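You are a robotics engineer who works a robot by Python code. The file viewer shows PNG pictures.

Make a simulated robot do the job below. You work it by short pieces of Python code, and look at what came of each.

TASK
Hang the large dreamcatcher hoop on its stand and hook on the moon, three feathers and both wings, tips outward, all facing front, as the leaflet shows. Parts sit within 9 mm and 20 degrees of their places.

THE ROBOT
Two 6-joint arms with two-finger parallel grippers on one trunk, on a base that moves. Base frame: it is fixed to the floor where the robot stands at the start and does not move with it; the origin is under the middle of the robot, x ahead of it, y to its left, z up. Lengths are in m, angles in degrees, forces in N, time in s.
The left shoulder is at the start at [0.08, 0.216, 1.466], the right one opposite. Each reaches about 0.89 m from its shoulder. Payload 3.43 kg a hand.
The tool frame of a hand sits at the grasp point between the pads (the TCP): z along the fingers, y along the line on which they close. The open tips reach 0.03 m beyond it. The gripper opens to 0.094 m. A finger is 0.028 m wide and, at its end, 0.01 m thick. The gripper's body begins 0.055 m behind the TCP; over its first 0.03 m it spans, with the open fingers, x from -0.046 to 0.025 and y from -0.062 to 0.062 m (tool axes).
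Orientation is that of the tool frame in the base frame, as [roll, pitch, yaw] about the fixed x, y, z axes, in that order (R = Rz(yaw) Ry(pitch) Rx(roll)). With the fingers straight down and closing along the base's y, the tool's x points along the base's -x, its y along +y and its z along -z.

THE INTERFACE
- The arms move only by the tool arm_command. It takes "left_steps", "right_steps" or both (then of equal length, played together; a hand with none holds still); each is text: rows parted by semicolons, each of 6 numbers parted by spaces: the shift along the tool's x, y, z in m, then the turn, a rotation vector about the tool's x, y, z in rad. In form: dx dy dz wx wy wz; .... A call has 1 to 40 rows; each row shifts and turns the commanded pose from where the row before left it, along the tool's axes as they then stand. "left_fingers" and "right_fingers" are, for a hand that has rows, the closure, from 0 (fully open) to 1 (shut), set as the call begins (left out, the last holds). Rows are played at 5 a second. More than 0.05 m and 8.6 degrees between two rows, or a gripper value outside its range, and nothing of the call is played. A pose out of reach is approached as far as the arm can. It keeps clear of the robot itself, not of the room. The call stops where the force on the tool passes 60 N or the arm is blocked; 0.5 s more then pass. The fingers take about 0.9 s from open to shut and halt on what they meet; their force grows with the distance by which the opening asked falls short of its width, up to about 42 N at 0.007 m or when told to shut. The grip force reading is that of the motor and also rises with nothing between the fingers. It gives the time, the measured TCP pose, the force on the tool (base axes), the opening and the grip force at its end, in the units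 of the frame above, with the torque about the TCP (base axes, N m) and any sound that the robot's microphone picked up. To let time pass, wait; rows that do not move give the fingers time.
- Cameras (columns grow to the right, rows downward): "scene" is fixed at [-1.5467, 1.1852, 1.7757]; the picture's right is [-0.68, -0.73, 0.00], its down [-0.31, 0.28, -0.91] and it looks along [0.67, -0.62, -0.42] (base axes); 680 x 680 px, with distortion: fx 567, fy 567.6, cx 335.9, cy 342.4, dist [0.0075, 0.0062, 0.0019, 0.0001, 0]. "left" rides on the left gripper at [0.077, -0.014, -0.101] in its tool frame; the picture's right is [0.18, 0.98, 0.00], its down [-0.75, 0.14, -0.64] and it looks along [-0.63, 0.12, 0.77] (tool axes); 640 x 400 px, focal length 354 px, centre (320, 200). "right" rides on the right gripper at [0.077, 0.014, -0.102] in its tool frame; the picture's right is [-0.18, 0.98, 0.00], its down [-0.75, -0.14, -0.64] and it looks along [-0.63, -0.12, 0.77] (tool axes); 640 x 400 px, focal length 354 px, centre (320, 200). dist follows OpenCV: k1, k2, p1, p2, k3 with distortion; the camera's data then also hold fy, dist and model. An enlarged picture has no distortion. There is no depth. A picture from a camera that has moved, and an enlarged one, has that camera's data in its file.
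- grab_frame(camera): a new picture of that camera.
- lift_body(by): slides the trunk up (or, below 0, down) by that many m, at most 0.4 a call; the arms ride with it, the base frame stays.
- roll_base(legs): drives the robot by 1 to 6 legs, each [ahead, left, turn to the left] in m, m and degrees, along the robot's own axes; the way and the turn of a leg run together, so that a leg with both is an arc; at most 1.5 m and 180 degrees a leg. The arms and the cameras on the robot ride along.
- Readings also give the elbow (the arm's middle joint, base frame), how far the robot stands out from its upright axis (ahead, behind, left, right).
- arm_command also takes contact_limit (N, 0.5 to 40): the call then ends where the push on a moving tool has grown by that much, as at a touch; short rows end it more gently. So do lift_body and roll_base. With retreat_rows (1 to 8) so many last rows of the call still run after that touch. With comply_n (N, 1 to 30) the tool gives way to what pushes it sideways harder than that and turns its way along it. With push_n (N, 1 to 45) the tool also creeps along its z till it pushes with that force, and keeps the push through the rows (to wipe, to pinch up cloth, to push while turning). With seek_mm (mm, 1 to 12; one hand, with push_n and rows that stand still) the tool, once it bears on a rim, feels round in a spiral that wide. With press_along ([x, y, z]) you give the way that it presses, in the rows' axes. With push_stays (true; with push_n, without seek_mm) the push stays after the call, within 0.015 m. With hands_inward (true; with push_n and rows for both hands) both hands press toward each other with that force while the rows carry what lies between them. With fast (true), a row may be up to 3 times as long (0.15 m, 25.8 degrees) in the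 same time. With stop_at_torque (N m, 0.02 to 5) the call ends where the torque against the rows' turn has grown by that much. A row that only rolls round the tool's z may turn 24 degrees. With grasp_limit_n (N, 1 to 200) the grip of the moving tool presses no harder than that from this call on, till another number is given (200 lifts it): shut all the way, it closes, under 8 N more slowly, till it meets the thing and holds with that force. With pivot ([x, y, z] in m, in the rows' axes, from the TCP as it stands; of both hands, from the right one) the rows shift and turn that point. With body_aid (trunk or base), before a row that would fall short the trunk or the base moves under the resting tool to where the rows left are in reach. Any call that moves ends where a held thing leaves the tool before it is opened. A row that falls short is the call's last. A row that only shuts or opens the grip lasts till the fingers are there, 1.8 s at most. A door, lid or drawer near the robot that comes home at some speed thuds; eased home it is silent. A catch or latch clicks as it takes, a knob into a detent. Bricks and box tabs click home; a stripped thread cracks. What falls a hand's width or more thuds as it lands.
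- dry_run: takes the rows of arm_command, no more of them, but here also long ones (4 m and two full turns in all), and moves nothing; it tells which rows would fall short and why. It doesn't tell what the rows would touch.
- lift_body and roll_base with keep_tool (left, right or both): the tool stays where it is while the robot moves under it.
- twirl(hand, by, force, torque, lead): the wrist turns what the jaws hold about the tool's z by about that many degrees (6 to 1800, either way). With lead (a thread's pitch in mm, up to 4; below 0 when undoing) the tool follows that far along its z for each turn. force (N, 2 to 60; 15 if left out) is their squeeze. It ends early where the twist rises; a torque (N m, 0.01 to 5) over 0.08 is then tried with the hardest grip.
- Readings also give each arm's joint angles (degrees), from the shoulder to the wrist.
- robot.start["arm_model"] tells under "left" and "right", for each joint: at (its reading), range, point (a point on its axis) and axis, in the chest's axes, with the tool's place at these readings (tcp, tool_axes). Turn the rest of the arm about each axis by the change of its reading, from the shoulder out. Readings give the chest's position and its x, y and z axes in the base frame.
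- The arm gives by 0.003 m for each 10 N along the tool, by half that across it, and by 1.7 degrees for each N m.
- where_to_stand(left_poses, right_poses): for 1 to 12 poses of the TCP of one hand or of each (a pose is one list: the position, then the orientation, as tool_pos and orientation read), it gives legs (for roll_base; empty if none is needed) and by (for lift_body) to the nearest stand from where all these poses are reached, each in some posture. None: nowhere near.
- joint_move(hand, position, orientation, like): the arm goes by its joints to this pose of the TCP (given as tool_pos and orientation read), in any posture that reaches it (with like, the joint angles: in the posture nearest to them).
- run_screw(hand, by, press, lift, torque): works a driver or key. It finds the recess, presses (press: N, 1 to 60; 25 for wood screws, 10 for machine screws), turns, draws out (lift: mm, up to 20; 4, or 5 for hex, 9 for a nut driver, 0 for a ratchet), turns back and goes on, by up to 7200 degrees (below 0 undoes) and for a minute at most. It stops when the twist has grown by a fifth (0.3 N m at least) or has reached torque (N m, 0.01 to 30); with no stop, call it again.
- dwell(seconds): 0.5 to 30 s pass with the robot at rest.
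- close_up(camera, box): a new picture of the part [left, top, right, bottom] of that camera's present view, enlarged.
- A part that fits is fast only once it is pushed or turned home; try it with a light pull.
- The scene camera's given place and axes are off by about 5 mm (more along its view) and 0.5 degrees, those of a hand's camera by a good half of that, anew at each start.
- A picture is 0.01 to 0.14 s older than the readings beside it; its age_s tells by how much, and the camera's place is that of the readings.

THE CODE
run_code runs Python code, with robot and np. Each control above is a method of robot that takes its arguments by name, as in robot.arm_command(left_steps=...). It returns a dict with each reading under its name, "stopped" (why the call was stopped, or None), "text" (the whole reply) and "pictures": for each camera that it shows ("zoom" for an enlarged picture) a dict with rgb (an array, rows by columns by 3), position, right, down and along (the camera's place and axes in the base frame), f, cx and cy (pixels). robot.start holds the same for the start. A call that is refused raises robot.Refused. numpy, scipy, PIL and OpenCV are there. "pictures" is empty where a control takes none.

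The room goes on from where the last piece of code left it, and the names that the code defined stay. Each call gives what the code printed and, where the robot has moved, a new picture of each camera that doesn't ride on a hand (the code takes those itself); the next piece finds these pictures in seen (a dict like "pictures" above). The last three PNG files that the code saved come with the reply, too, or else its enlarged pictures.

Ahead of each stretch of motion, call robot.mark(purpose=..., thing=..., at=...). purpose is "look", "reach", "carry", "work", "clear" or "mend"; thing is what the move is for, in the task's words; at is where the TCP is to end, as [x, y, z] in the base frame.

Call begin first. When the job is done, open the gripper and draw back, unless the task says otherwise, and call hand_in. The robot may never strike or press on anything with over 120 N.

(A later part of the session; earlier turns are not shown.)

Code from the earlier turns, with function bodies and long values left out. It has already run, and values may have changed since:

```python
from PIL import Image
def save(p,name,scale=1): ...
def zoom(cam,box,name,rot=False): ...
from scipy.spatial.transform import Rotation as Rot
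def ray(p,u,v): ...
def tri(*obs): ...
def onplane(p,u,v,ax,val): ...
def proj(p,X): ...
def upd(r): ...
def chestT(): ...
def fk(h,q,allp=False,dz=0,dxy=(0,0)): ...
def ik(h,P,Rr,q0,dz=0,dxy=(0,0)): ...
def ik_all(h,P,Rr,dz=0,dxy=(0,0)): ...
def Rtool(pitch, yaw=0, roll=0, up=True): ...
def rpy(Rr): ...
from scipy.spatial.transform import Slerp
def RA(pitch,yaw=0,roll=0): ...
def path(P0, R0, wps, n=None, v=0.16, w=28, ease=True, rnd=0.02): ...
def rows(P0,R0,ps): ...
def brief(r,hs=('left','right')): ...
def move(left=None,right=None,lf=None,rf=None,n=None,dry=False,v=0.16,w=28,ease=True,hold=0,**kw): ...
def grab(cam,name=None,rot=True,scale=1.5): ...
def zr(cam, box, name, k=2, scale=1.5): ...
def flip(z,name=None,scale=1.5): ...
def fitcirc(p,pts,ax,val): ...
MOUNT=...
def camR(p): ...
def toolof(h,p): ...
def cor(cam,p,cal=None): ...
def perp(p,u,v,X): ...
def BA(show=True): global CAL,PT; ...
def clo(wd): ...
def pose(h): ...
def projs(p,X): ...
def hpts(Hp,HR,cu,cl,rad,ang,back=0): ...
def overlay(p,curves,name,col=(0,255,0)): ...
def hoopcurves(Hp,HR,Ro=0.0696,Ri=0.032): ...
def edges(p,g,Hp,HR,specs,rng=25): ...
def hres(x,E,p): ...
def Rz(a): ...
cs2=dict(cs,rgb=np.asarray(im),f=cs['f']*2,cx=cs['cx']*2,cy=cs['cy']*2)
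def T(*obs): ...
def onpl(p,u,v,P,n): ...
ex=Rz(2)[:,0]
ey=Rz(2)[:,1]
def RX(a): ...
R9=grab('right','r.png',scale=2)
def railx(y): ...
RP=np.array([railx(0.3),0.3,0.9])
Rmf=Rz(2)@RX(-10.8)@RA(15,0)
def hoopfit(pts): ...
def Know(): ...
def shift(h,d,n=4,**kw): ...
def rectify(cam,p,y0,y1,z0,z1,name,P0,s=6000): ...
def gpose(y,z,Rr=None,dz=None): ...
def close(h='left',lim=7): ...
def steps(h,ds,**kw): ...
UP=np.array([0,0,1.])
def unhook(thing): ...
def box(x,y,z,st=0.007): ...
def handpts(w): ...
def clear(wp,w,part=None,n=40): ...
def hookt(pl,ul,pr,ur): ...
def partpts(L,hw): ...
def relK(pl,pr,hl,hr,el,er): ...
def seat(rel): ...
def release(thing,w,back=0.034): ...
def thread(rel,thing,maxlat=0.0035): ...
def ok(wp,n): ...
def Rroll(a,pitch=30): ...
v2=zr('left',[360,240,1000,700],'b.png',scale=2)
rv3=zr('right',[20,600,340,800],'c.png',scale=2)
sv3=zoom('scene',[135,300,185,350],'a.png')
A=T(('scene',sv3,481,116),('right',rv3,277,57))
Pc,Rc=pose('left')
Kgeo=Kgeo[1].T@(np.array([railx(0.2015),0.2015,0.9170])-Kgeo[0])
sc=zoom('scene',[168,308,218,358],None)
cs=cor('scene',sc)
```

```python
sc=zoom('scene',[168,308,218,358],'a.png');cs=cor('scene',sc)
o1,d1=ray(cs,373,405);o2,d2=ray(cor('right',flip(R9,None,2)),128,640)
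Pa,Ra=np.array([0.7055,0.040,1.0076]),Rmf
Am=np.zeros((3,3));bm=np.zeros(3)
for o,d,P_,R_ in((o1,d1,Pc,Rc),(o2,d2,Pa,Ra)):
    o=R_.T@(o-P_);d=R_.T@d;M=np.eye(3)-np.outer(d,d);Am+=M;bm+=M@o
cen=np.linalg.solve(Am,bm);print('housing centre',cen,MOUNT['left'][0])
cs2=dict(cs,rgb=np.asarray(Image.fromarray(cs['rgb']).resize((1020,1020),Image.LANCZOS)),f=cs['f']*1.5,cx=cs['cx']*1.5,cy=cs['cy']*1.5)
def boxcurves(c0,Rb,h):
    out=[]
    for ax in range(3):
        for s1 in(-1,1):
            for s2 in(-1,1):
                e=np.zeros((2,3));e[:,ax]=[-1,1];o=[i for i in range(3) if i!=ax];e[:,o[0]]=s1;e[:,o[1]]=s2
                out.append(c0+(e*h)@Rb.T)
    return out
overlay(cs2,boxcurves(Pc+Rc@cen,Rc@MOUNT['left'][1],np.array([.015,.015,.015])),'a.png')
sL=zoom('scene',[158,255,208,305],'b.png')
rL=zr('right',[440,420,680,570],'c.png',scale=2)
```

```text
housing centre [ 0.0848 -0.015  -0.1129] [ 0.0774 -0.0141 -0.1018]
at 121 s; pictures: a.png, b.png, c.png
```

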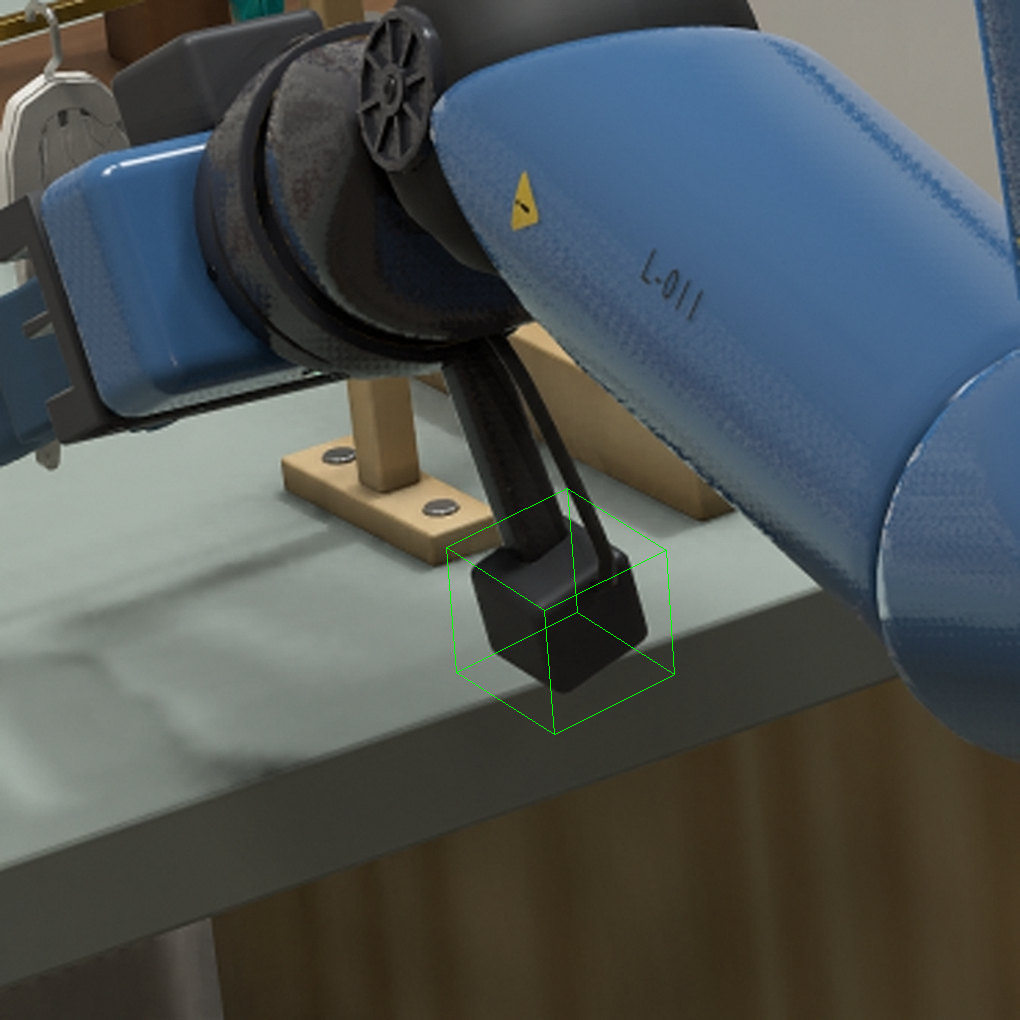

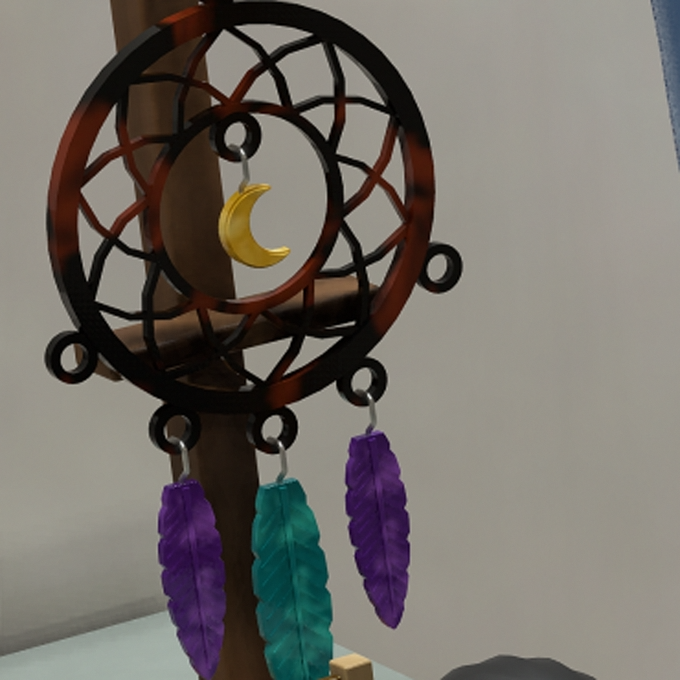

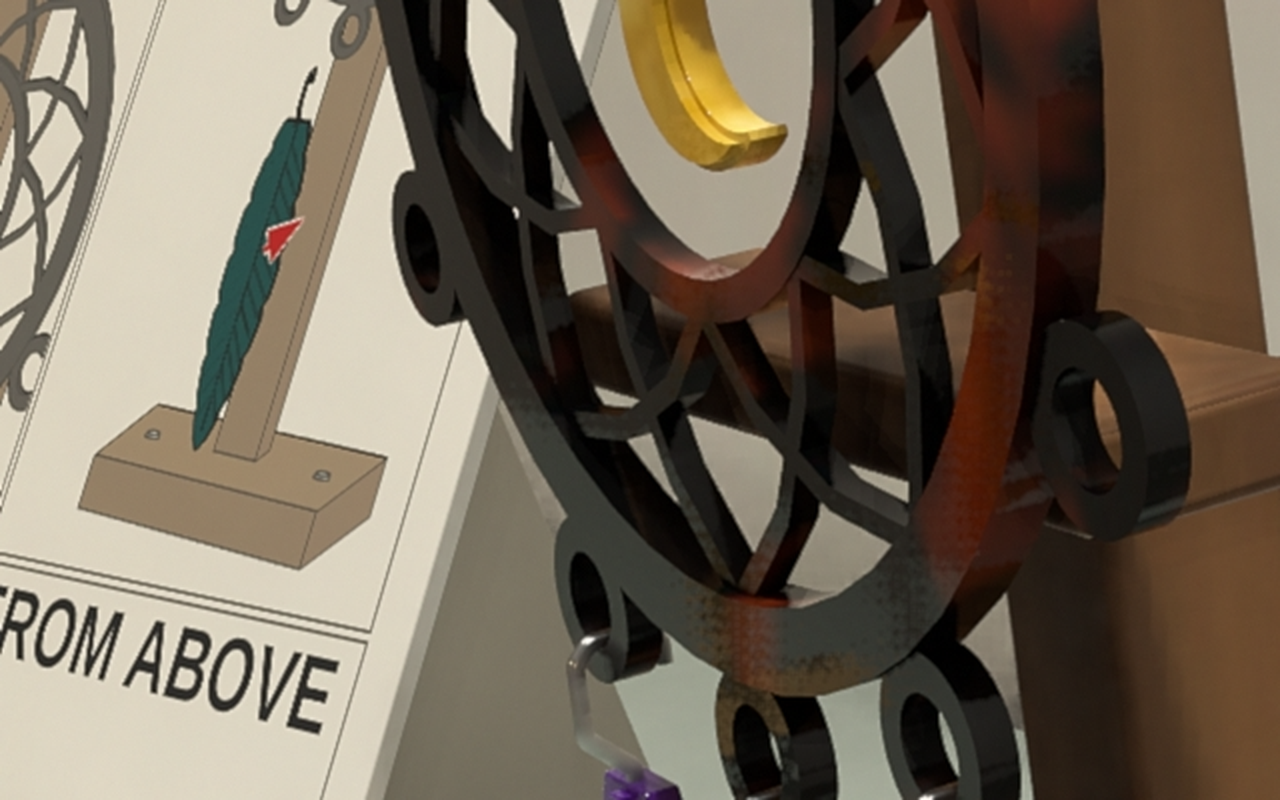

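```python
def handpts(w):
    f=[box((-.014,.014),(w/2,w/2+.011),(0.003,.03)),box((-.014,.014),(w/2,w/2+.016),(-.055,.003))]
    f=np.vstack(f);f=np.vstack([f,f*[1,-1,1]])
    body=np.vstack([box((-.046,.025),(-.062,.062),(-.085,-.055),.01),box((-.03,.03),(-.05,.05),(-.115,-.085),.01)])
    a=np.linspace(0,2*np.pi,24);wrist=np.array([[.047*np.cos(t),.047*np.sin(t),z] for t in a for z in np.arange(-.25,-.11,.01)])
    cam=box((.072,.098),(-.028,-.002),(-.126,-.100),.006);strut=box((.03,.085),(-.022,.003),(-.15,-.105),.007)
    return dict(fing=f,body=body,wrist=wrist,cam=cam,strut=strut)
K_t=np.array([-0.0692,0.0036,-0.0214])
EL=T(('scene',sL,72,357),('right',rL,419,248));print(EL,PT['hL'])
Rt=Rot.from_rotvec(ex*np.radians(4)).as_matrix()@Rc
Ppre=EL[0]+UP*0.0013-ex*0.017-Rt@K_t;print(Ppre)
wp=[([0.497,0.185,0.868],Rc),([0.49,0.10,0.91],Rc),([0.545,0.05,0.935],Rc),([0.65,0.07,0.922],Rt),([0.70,0.105,0.904],Rt),(Ppre,Rt)]
clear(wp+[(Ppre+ex*0.02,Rt),(Ppre+ex*0.02-UP*0.01,Rt)],0.024,partpts(0.098,0.018),n=60)
ok(wp,22)
```

```text
(array([0.7498, 0.1128, 0.969 ]), [0.0006, 0.0006]) [0.75   0.1126 0.9683]
[0.7168 0.1183 0.8999]
('fing', 'rail') (np.float64(0.0), [0.518, 0.201, 0.853])
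('part', 'rail') (np.float64(0.0), [0.518, 0.201, 0.853])
('wrist', 'postR') (np.float64(0.013), [0.705, 0.11, 0.902])
('strut', 'postR') (np.float64(0.0017), [0.717, 0.118, 0.9])
('cam', 'postR') (np.float64(0.0044), [0.717, 0.118, 0.9])
('strut', 'rail') (np.float64(0.0077), [0.717, 0.118, 0.9])
('cam', 'rail') (np.float64(0.0104), [0.717, 0.118, 0.9])
('part', 'hoop') (np.float64(0.0), [0.731, 0.119, 0.9])
('fing', 'hoop') (np.float64(0.0097), [0.737, 0.119, 0.9])
every row is in reach
at 121 s; pictures: scene
```

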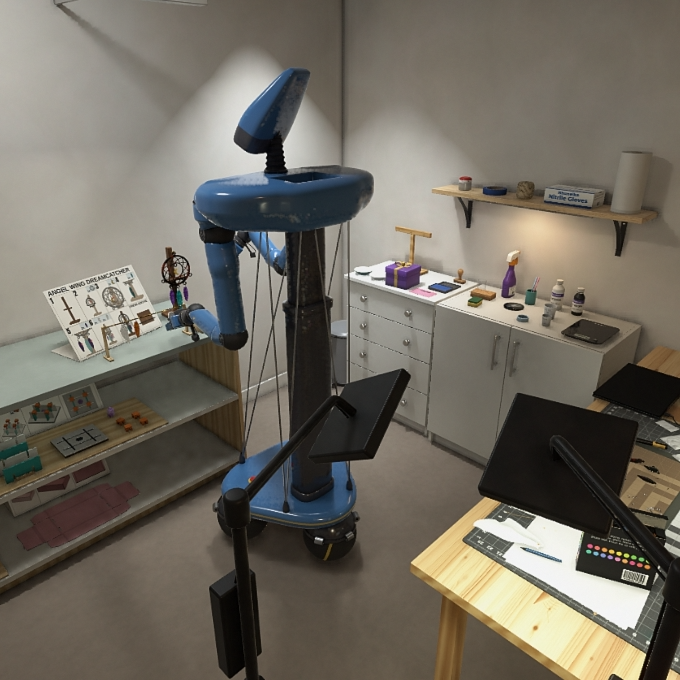

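```python
Rt=Rz(4)@Rot.from_rotvec(ex*np.radians(4)).as_matrix()@Rc
Ppre=EL[0]+UP*0.0013-ex*0.017-Rt@K_t;print(Ppre)
wp=[([0.497,0.187,0.868],Rc),([0.49,0.10,0.91],Rc),([0.545,0.05,0.935],Rc),([0.65,0.07,0.922],Rt),([0.70,0.104,0.904],Rt),(Ppre,Rt)]
clear(wp,0.024,partpts(0.098,0.018),n=60)
if ok(wp,22):
    robot.mark(purpose="carry",thing="left wing",at=Ppre.tolist())
    r=move(left=wp,n=22)
    v4=zr('left',[440,240,1080,640],'a.png',scale=2)
    rv4=zr('right',[420,420,634,554],'b.png',scale=2)
    sv4=zoom('scene',[152,268,188,304],'c.png')
```

```text
[0.7164 0.1172 0.8999]
('fing', 'rail') (np.float64(0.0), [0.518, 0.201, 0.853])
('part', 'rail') (np.float64(0.0), [0.518, 0.201, 0.853])
('strut', 'postR') (np.float64(0.0133), [0.716, 0.117, 0.9])
('part', 'hoop') (np.float64(0.0099), [0.716, 0.117, 0.9])
('cam', 'postR') (np.float64(0.016), [0.716, 0.117, 0.9])
every row is in reach
t 125.8 stopped None
left [0.717, 0.12, 0.9013] [163.7, 59.1, 172.4] F [0.0, 0.0, 0.7] w 0.0241 g 9.7 q [-15.8, 20.2, 0.0, 77.1, -33.8, -44.9, 29.8]
at 126 s; pictures: scene, a.png, b.png, c.png
```

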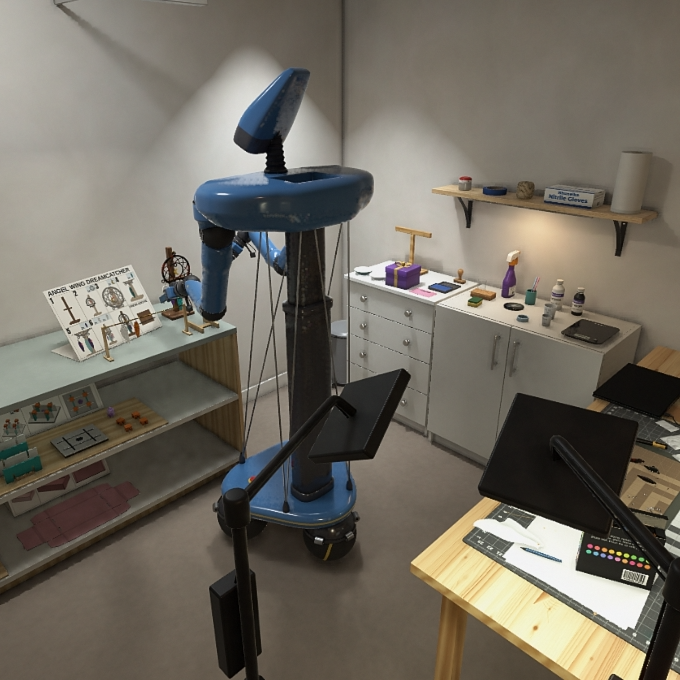

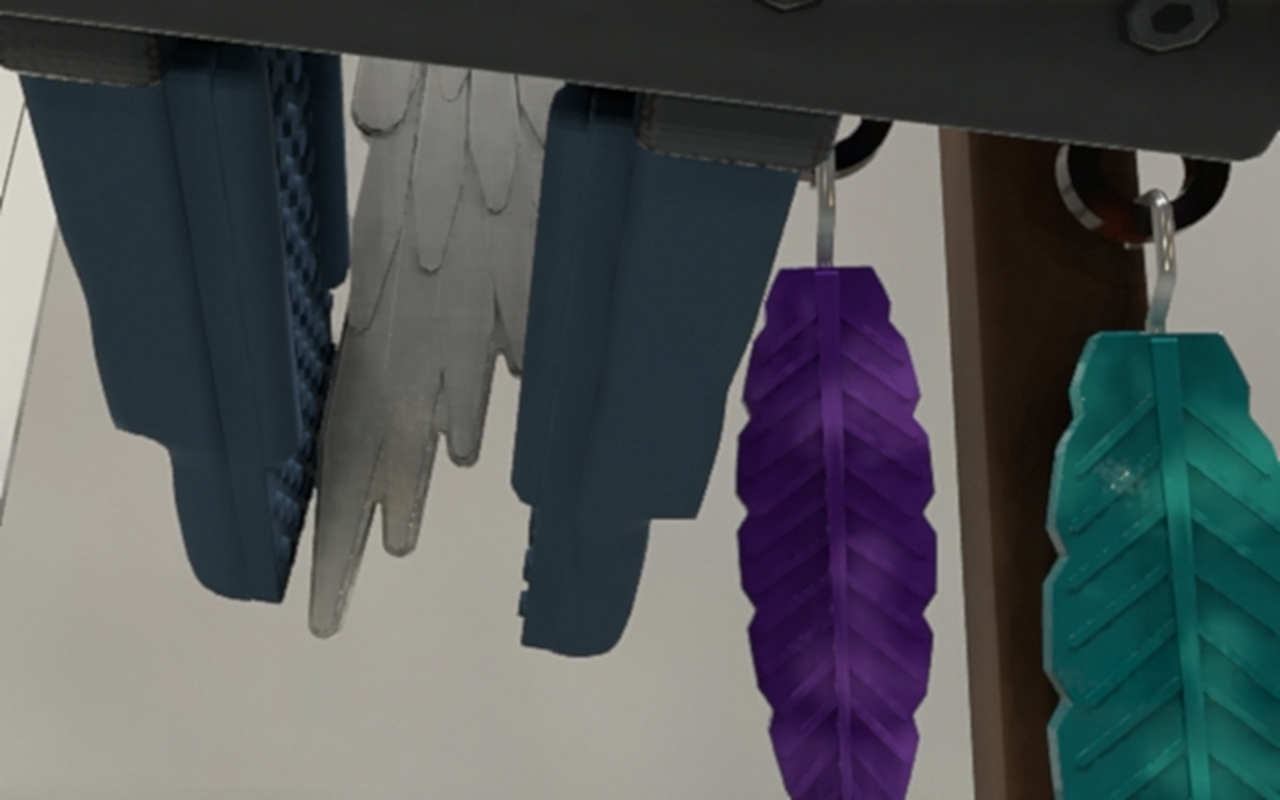

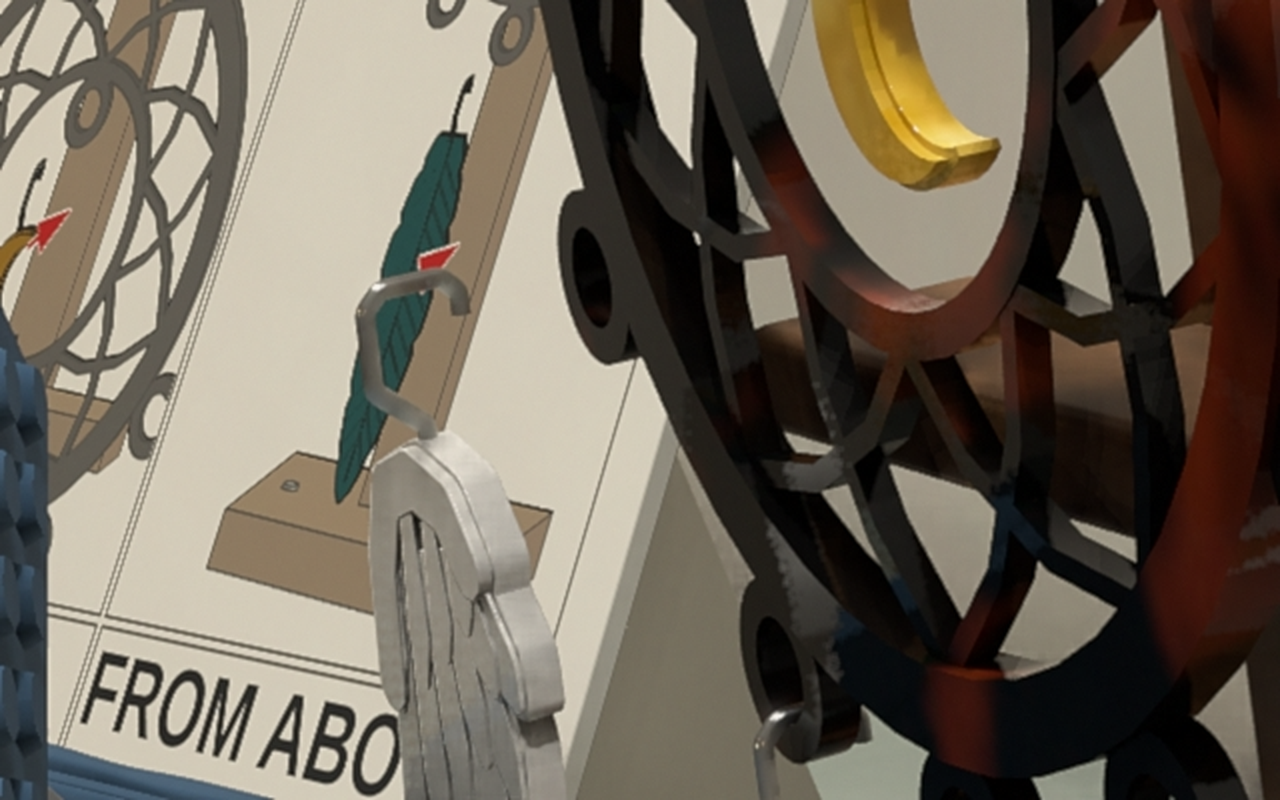

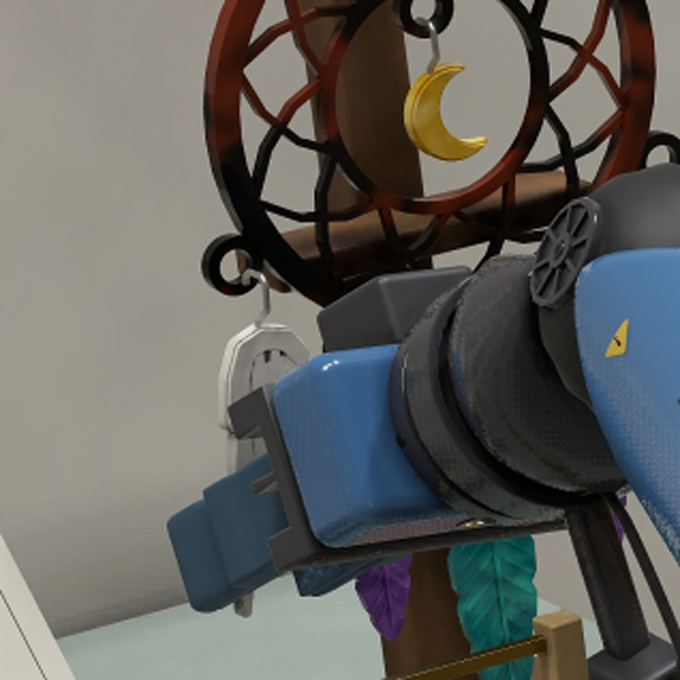

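```python
def big(p,box_,k,name):
    l,t,r_,b=box_;im=Image.fromarray(np.asarray(p['rgb']).astype(np.uint8)).crop(box_).resize(((r_-l)*k,(b-t)*k),Image.LANCZOS)
    a=np.asarray(im).astype(float);a=255*(a/255)**0.65;Image.fromarray(a.astype(np.uint8)).save(name)
    return dict(p,rgb=np.asarray(im),f=p['f']*k,cx=(p['cx']-l)*k,cy=(p['cy']-t)*k)
sb=big(sv4,(180,210,340,370),5,'a.png')
def relS(ps,pr,hs,hr,es,er):
    A=T(('scene',ps,*hs),('right',pr,*hr));E=T(('scene',ps,*es),('right',pr,*er));rel=A[0]+ex*0.003-E[0]
    print('hook',A,'eye',E,'K rel (along,left,up) mm',np.round(np.array([rel@ex,rel@ey,rel[2]])*1000,1));return rel
rel=relS(sv4,rv4,(263,277),(380,292),(236,265),(591,277))
P,Rr=pose('left');print('K by hand',P+Rr@K_t,'purple hook by left cam',onpl(cor('left',v4),825,268,np.array([0.7535,0.079,0.9]),ex))
```

```text
hook (array([0.7299, 0.1139, 0.9711]), [0.0011, 0.0011]) eye (array([0.7498, 0.112 , 0.9689]), [0.0007, 0.0007]) K rel (along,left,up) mm [-16.9   2.6   2.2]
K by hand [0.7341 0.1133 0.9728] purple hook by left cam [0.7535 0.0779 0.9174]
at 126 s; pictures: a.png
```

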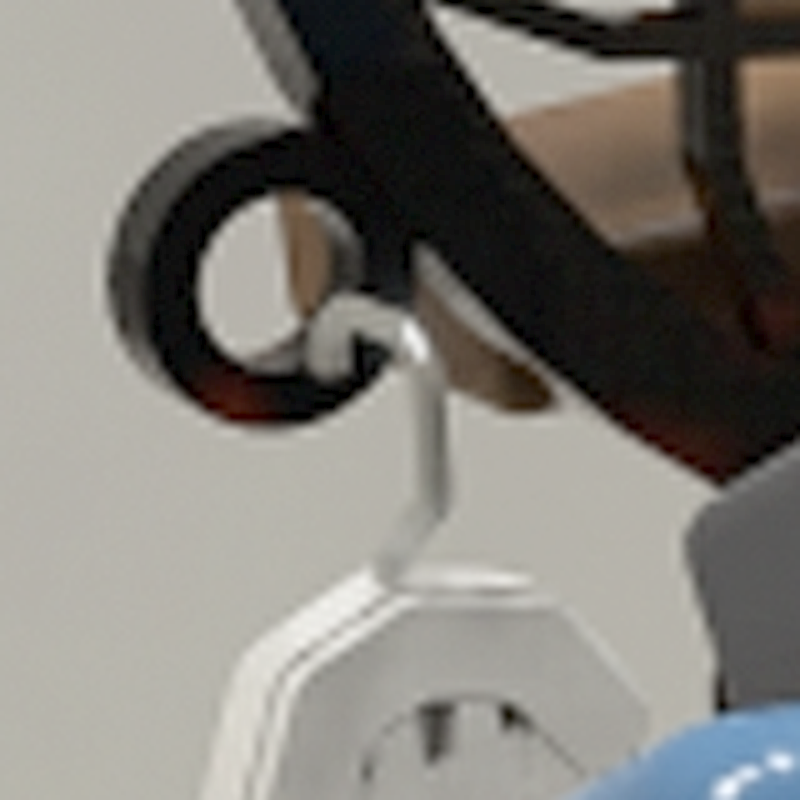

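```python
rel=relS(sb,rv4,(405,330),(380,292),(280,285),(591,277))
d=-ex*0.009+UP*0.0014-ey*0.0002-rel;print(d)
P,Rr=pose('left')
robot.mark(purpose="carry",thing="left wing",at=(P+d+ex*0.012).tolist())
r=shift('left',d,n=4,contact_limit=2)
rv5=zr('right',[420,420,634,554],'b.png',scale=2)
sv5=zoom('scene',[152,268,188,304],'c.png');sb5=big(sv5,(180,210,340,370),5,'a.png')
```

```text
hook (array([0.7301, 0.1143, 0.9712]), [0.0009, 0.0009]) eye (array([0.7498, 0.1122, 0.9686]), [0.001, 0.001]) K rel (along,left,up) mm [-16.6   2.9   2.6]
[ 0.0077 -0.0028 -0.0012]
t 127.1 stopped None
left [0.7247, 0.1161, 0.9009] [163.7, 59.1, 172.4] F [0.2, 0.2, -1.3] w 0.0241 g 9.2 q [-15.8, 21.7, 0.0, 74.6, -34.4, -44.1, 30.7]
at 127 s; pictures: scene, b.png, c.png, a.png
```

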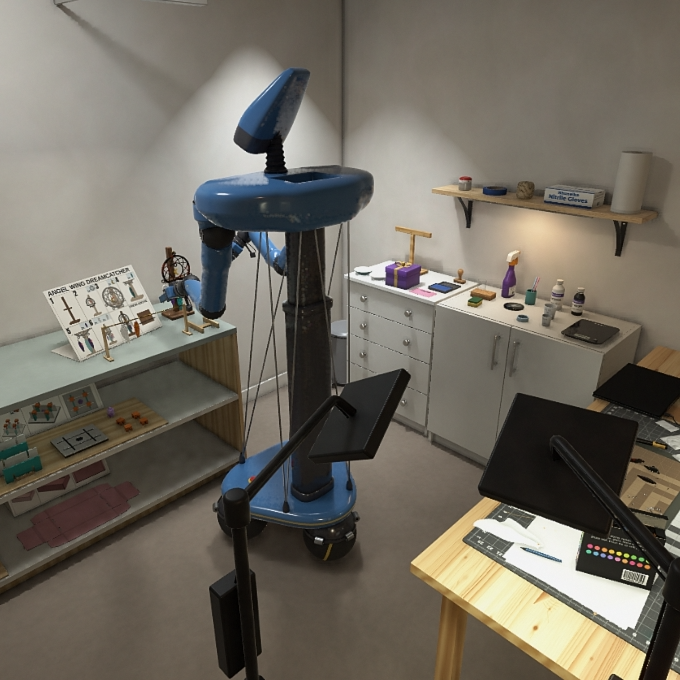

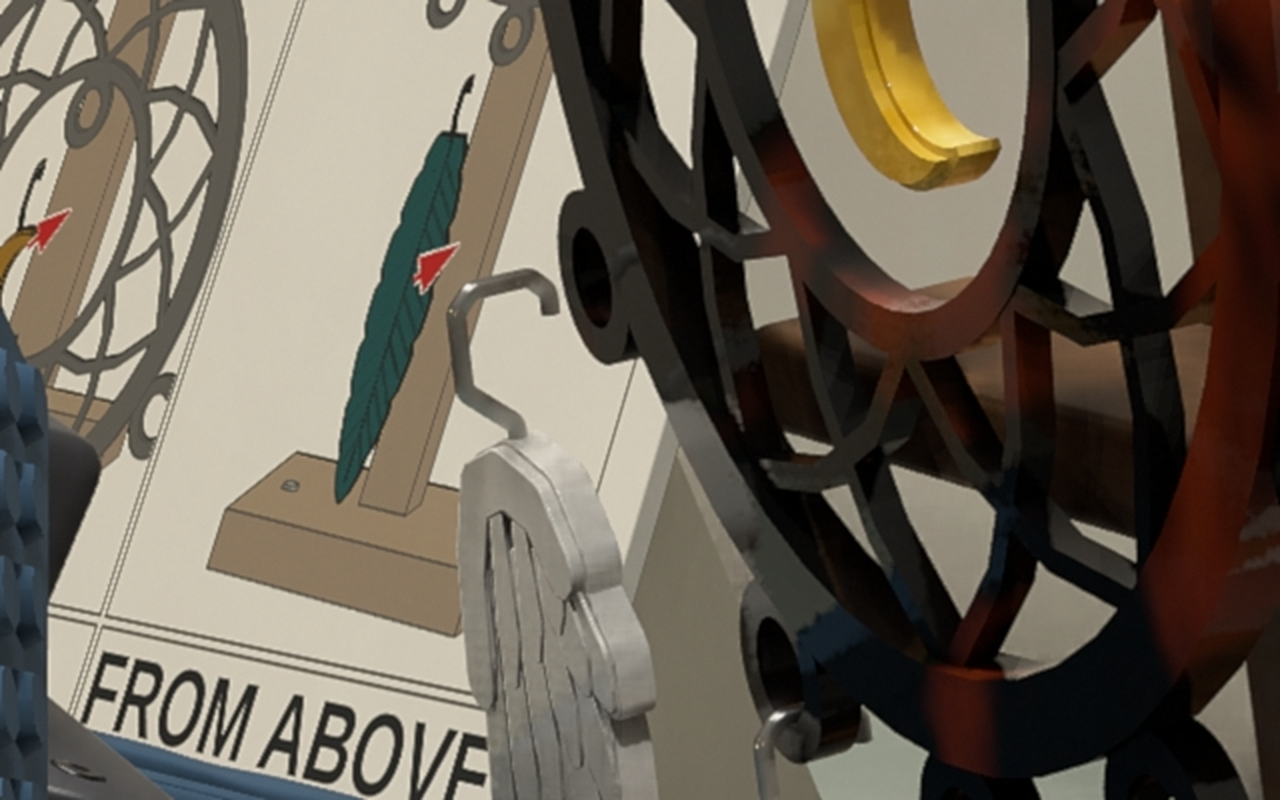

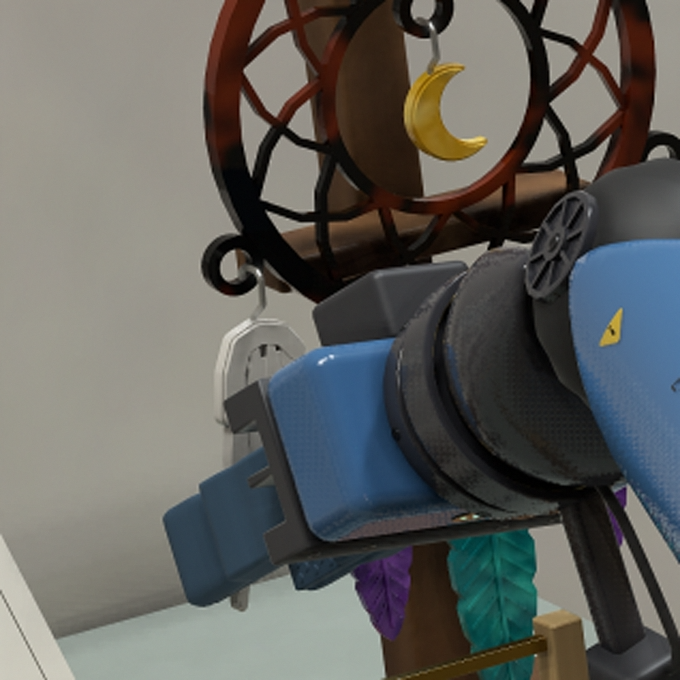

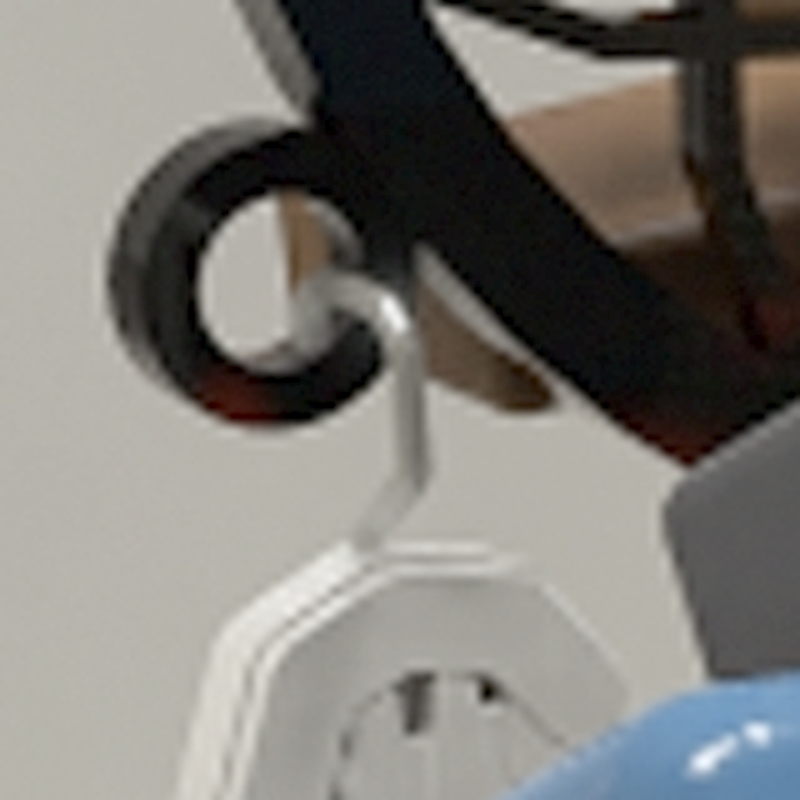

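```python
rel=relS(sb5,rv5,(382,302),(470,293),(280,285),(591,277))
d=ex*0.0028+UP*0.0012-rel;lat=d-ex*(d@ex);print(d,lat)
if np.linalg.norm(lat)<0.002:
    r=shift('left',d-lat*0.4,n=5,contact_limit=2)
rv6=zr('right',[420,420,634,554],'b.png',scale=2)
sv6=zoom('scene',[152,268,188,304],'c.png');sb6=big(sv6,(180,210,340,370),5,'a.png')
v6=zr('left',[440,240,1080,640],'c.png',scale=2)
```

```text
hook (array([0.7379, 0.1117, 0.97  ]), [0.0006, 0.0006]) eye (array([0.7498, 0.1122, 0.9686]), [0.001, 0.001]) K rel (along,left,up) mm [-8.9  0.   1.4]
[ 0.0117  0.0004 -0.0002] [ 0.     -0.     -0.0002]
t 128.4 stopped None
left [0.7351, 0.116, 0.8998] [163.8, 59.2, 172.3] F [0.6, 0.5, 0.0] w 0.0241 g 9.6 q [-15.5, 23.4, 0.0, 71.8, -34.7, -43.0, 31.2]
at 128 s; pictures: scene, b.png, a.png, c.png
```

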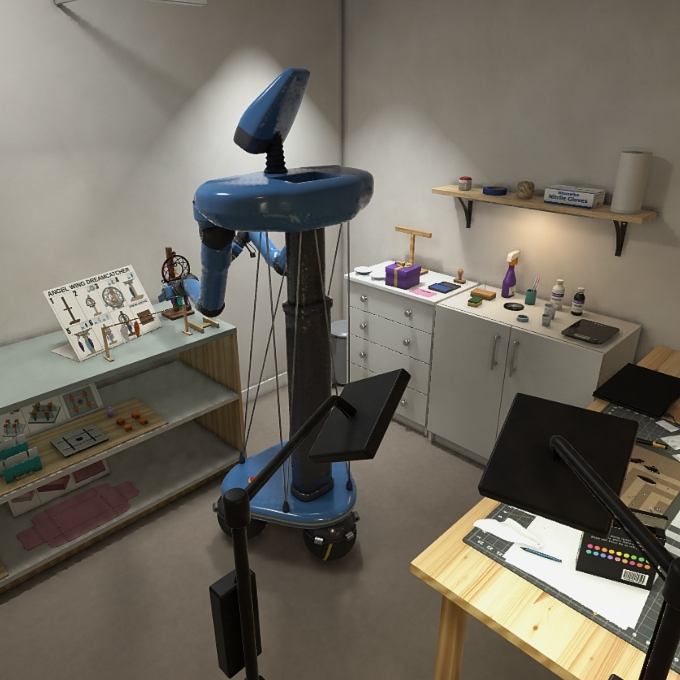

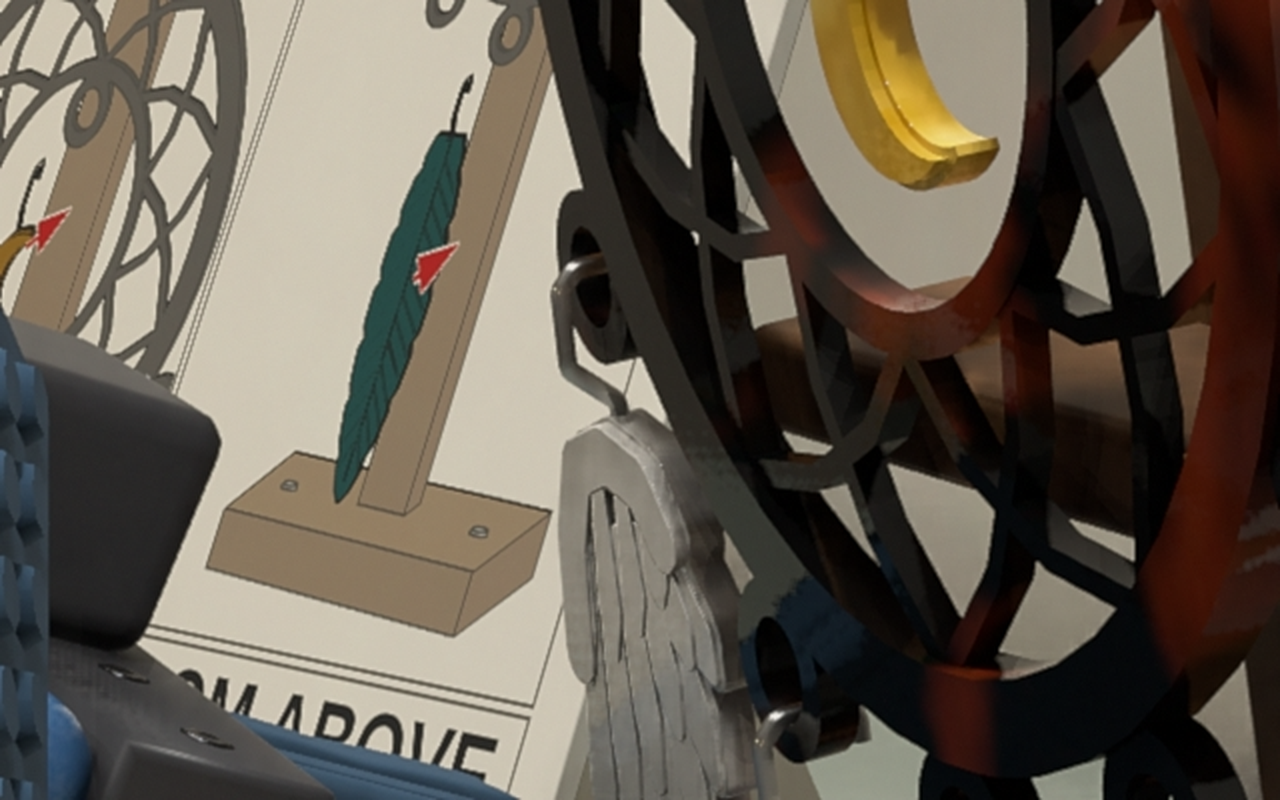

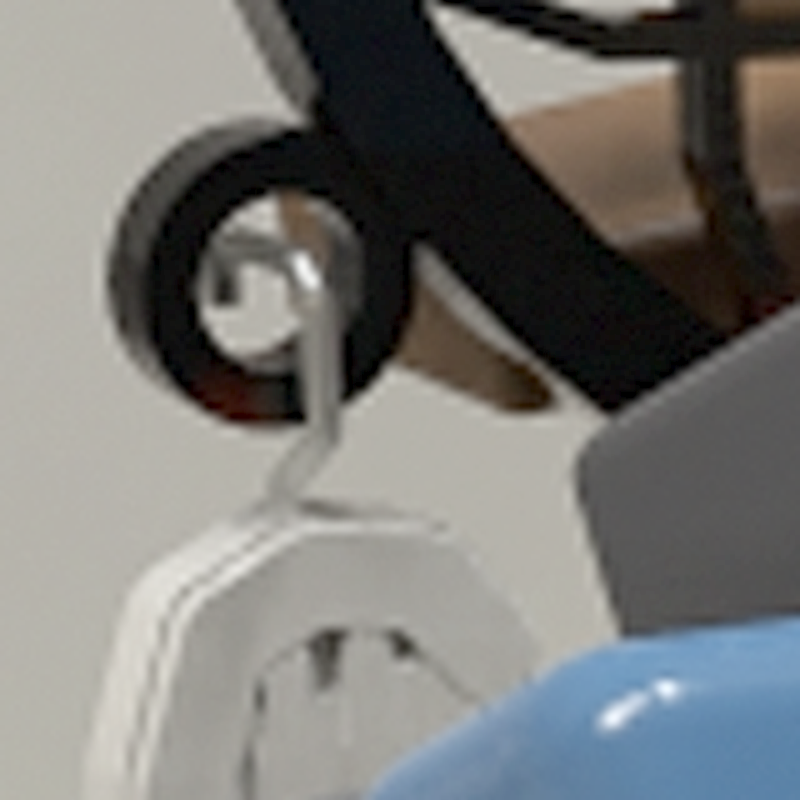

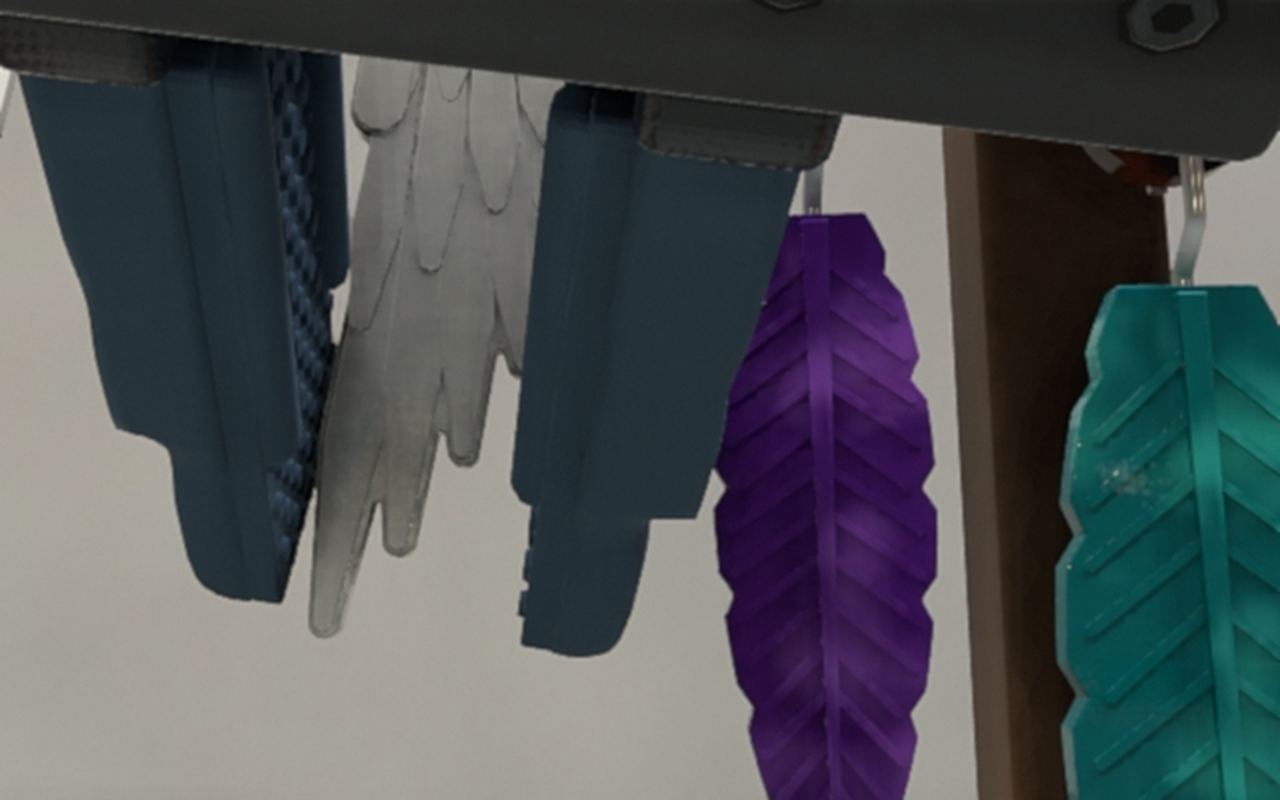

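```python
rel=relS(sb6,rv6,(298,262),(571,268),(280,285),(591,277))
P,Rr=pose('left');K0=P+Rr@K_t
d1=ex*(0.0026-rel@ex)+UP*(-0.0028-rel[2]);print(d1)
K1=K0+d1;K2=K1-ey*(0.0095+rel@ey)-UP*0.0044
R2_=Rot.from_rotvec(ex*np.radians(-3.5)).as_matrix()@Rz(-3)@Rr
robot.mark(purpose="carry",thing="left wing",at=(K2-R2_@K_t).tolist())
ps=path(P,Rr,[(K1-Rr@K_t,Rr)],3)
for s_ in (0.08,0.25,0.45,0.65,0.85,1.0):
    Ri=Slerp([0,1],Rot.from_matrix([Rr,R2_]))(s_).as_matrix();ps.append((K1+(K2-K1)*s_-Ri@K_t,Ri))
r=upd(robot.arm_command(left_steps=rows(P,Rr,ps),contact_limit=2));brief(r,('left',))
rv7=zr('right',[420,420,634,554],'b.png',scale=2)
sv7=zoom('scene',[152,268,188,304],'c.png');sb7=big(sv7,(180,210,340,370),5,'a.png')
v7=zr('left',[440,240,1080,640],'c.png',scale=2)
```

```text
hook (array([0.748 , 0.1117, 0.9701]), [0.0008, 0.0008]) eye (array([0.7499, 0.1121, 0.9686]), [0.001, 0.001]) K rel (along,left,up) mm [ 1.1 -0.3  1.5]
[ 0.0015  0.0001 -0.0043]
t 130.5 stopped None
left [0.7379, 0.1046, 0.8921] [170.1, 59.4, 174.9] F [1.0, 0.4, 0.5] w 0.0241 g 9.5 q [-15.4, 23.7, 0.0, 70.1, -30.3, -39.8, 29.8]
at 131 s; pictures: scene, b.png, a.png, c.png
```

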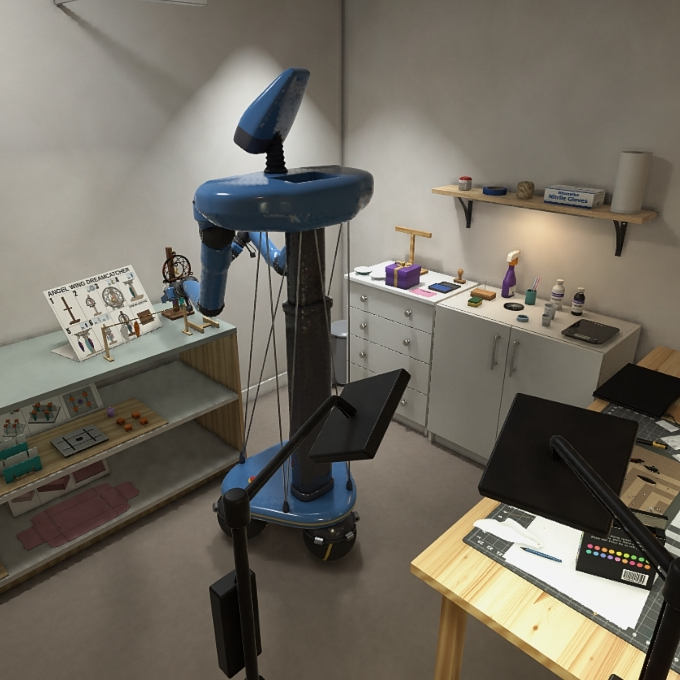

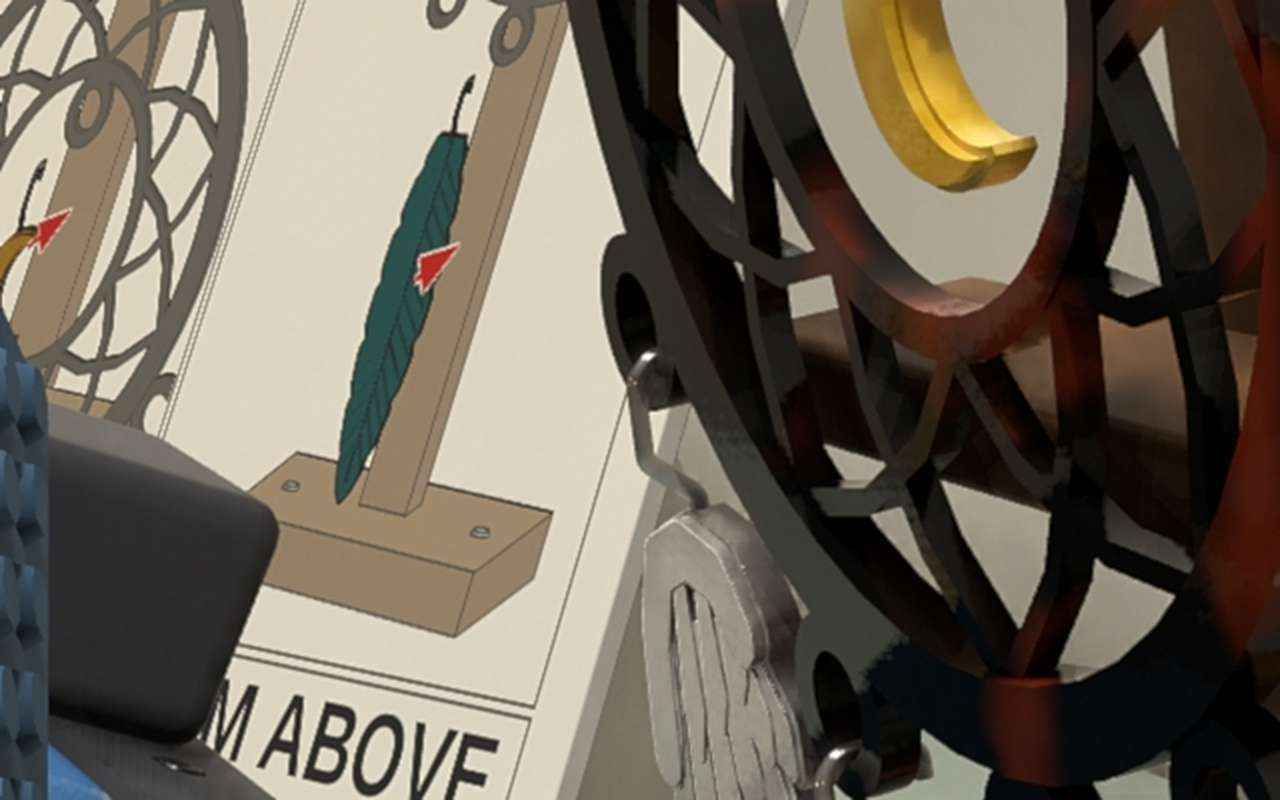

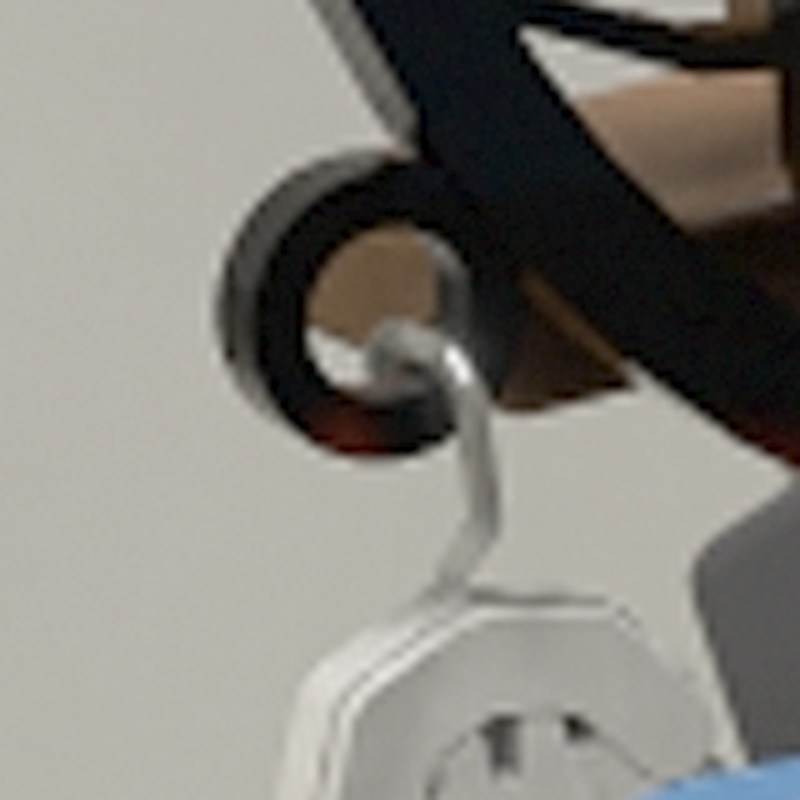

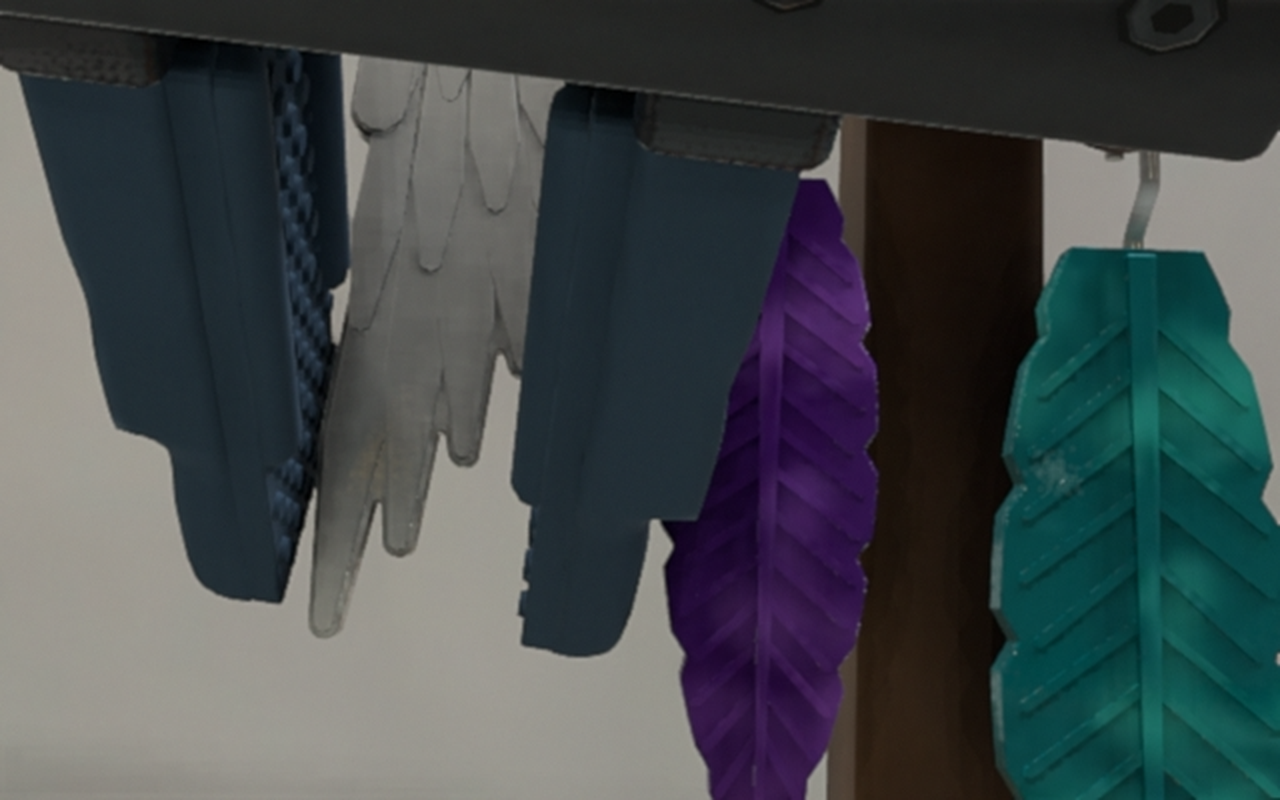

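```python
print(pose('left'))
a=zr('right',[420,430,900,800],'a.png')
b=grab('left','b.png')
c=zoom('scene',[158,255,208,305],'c.png')
```

```text
(array([0.7386, 0.1043, 0.8923]), array([[-0.5054, -0.0627,  0.8606],
       [ 0.0437,  0.9942,  0.0982],
       [-0.8618,  0.0873, -0.4997]]))
at 131 s; pictures: a.png, b.png, c.png
```

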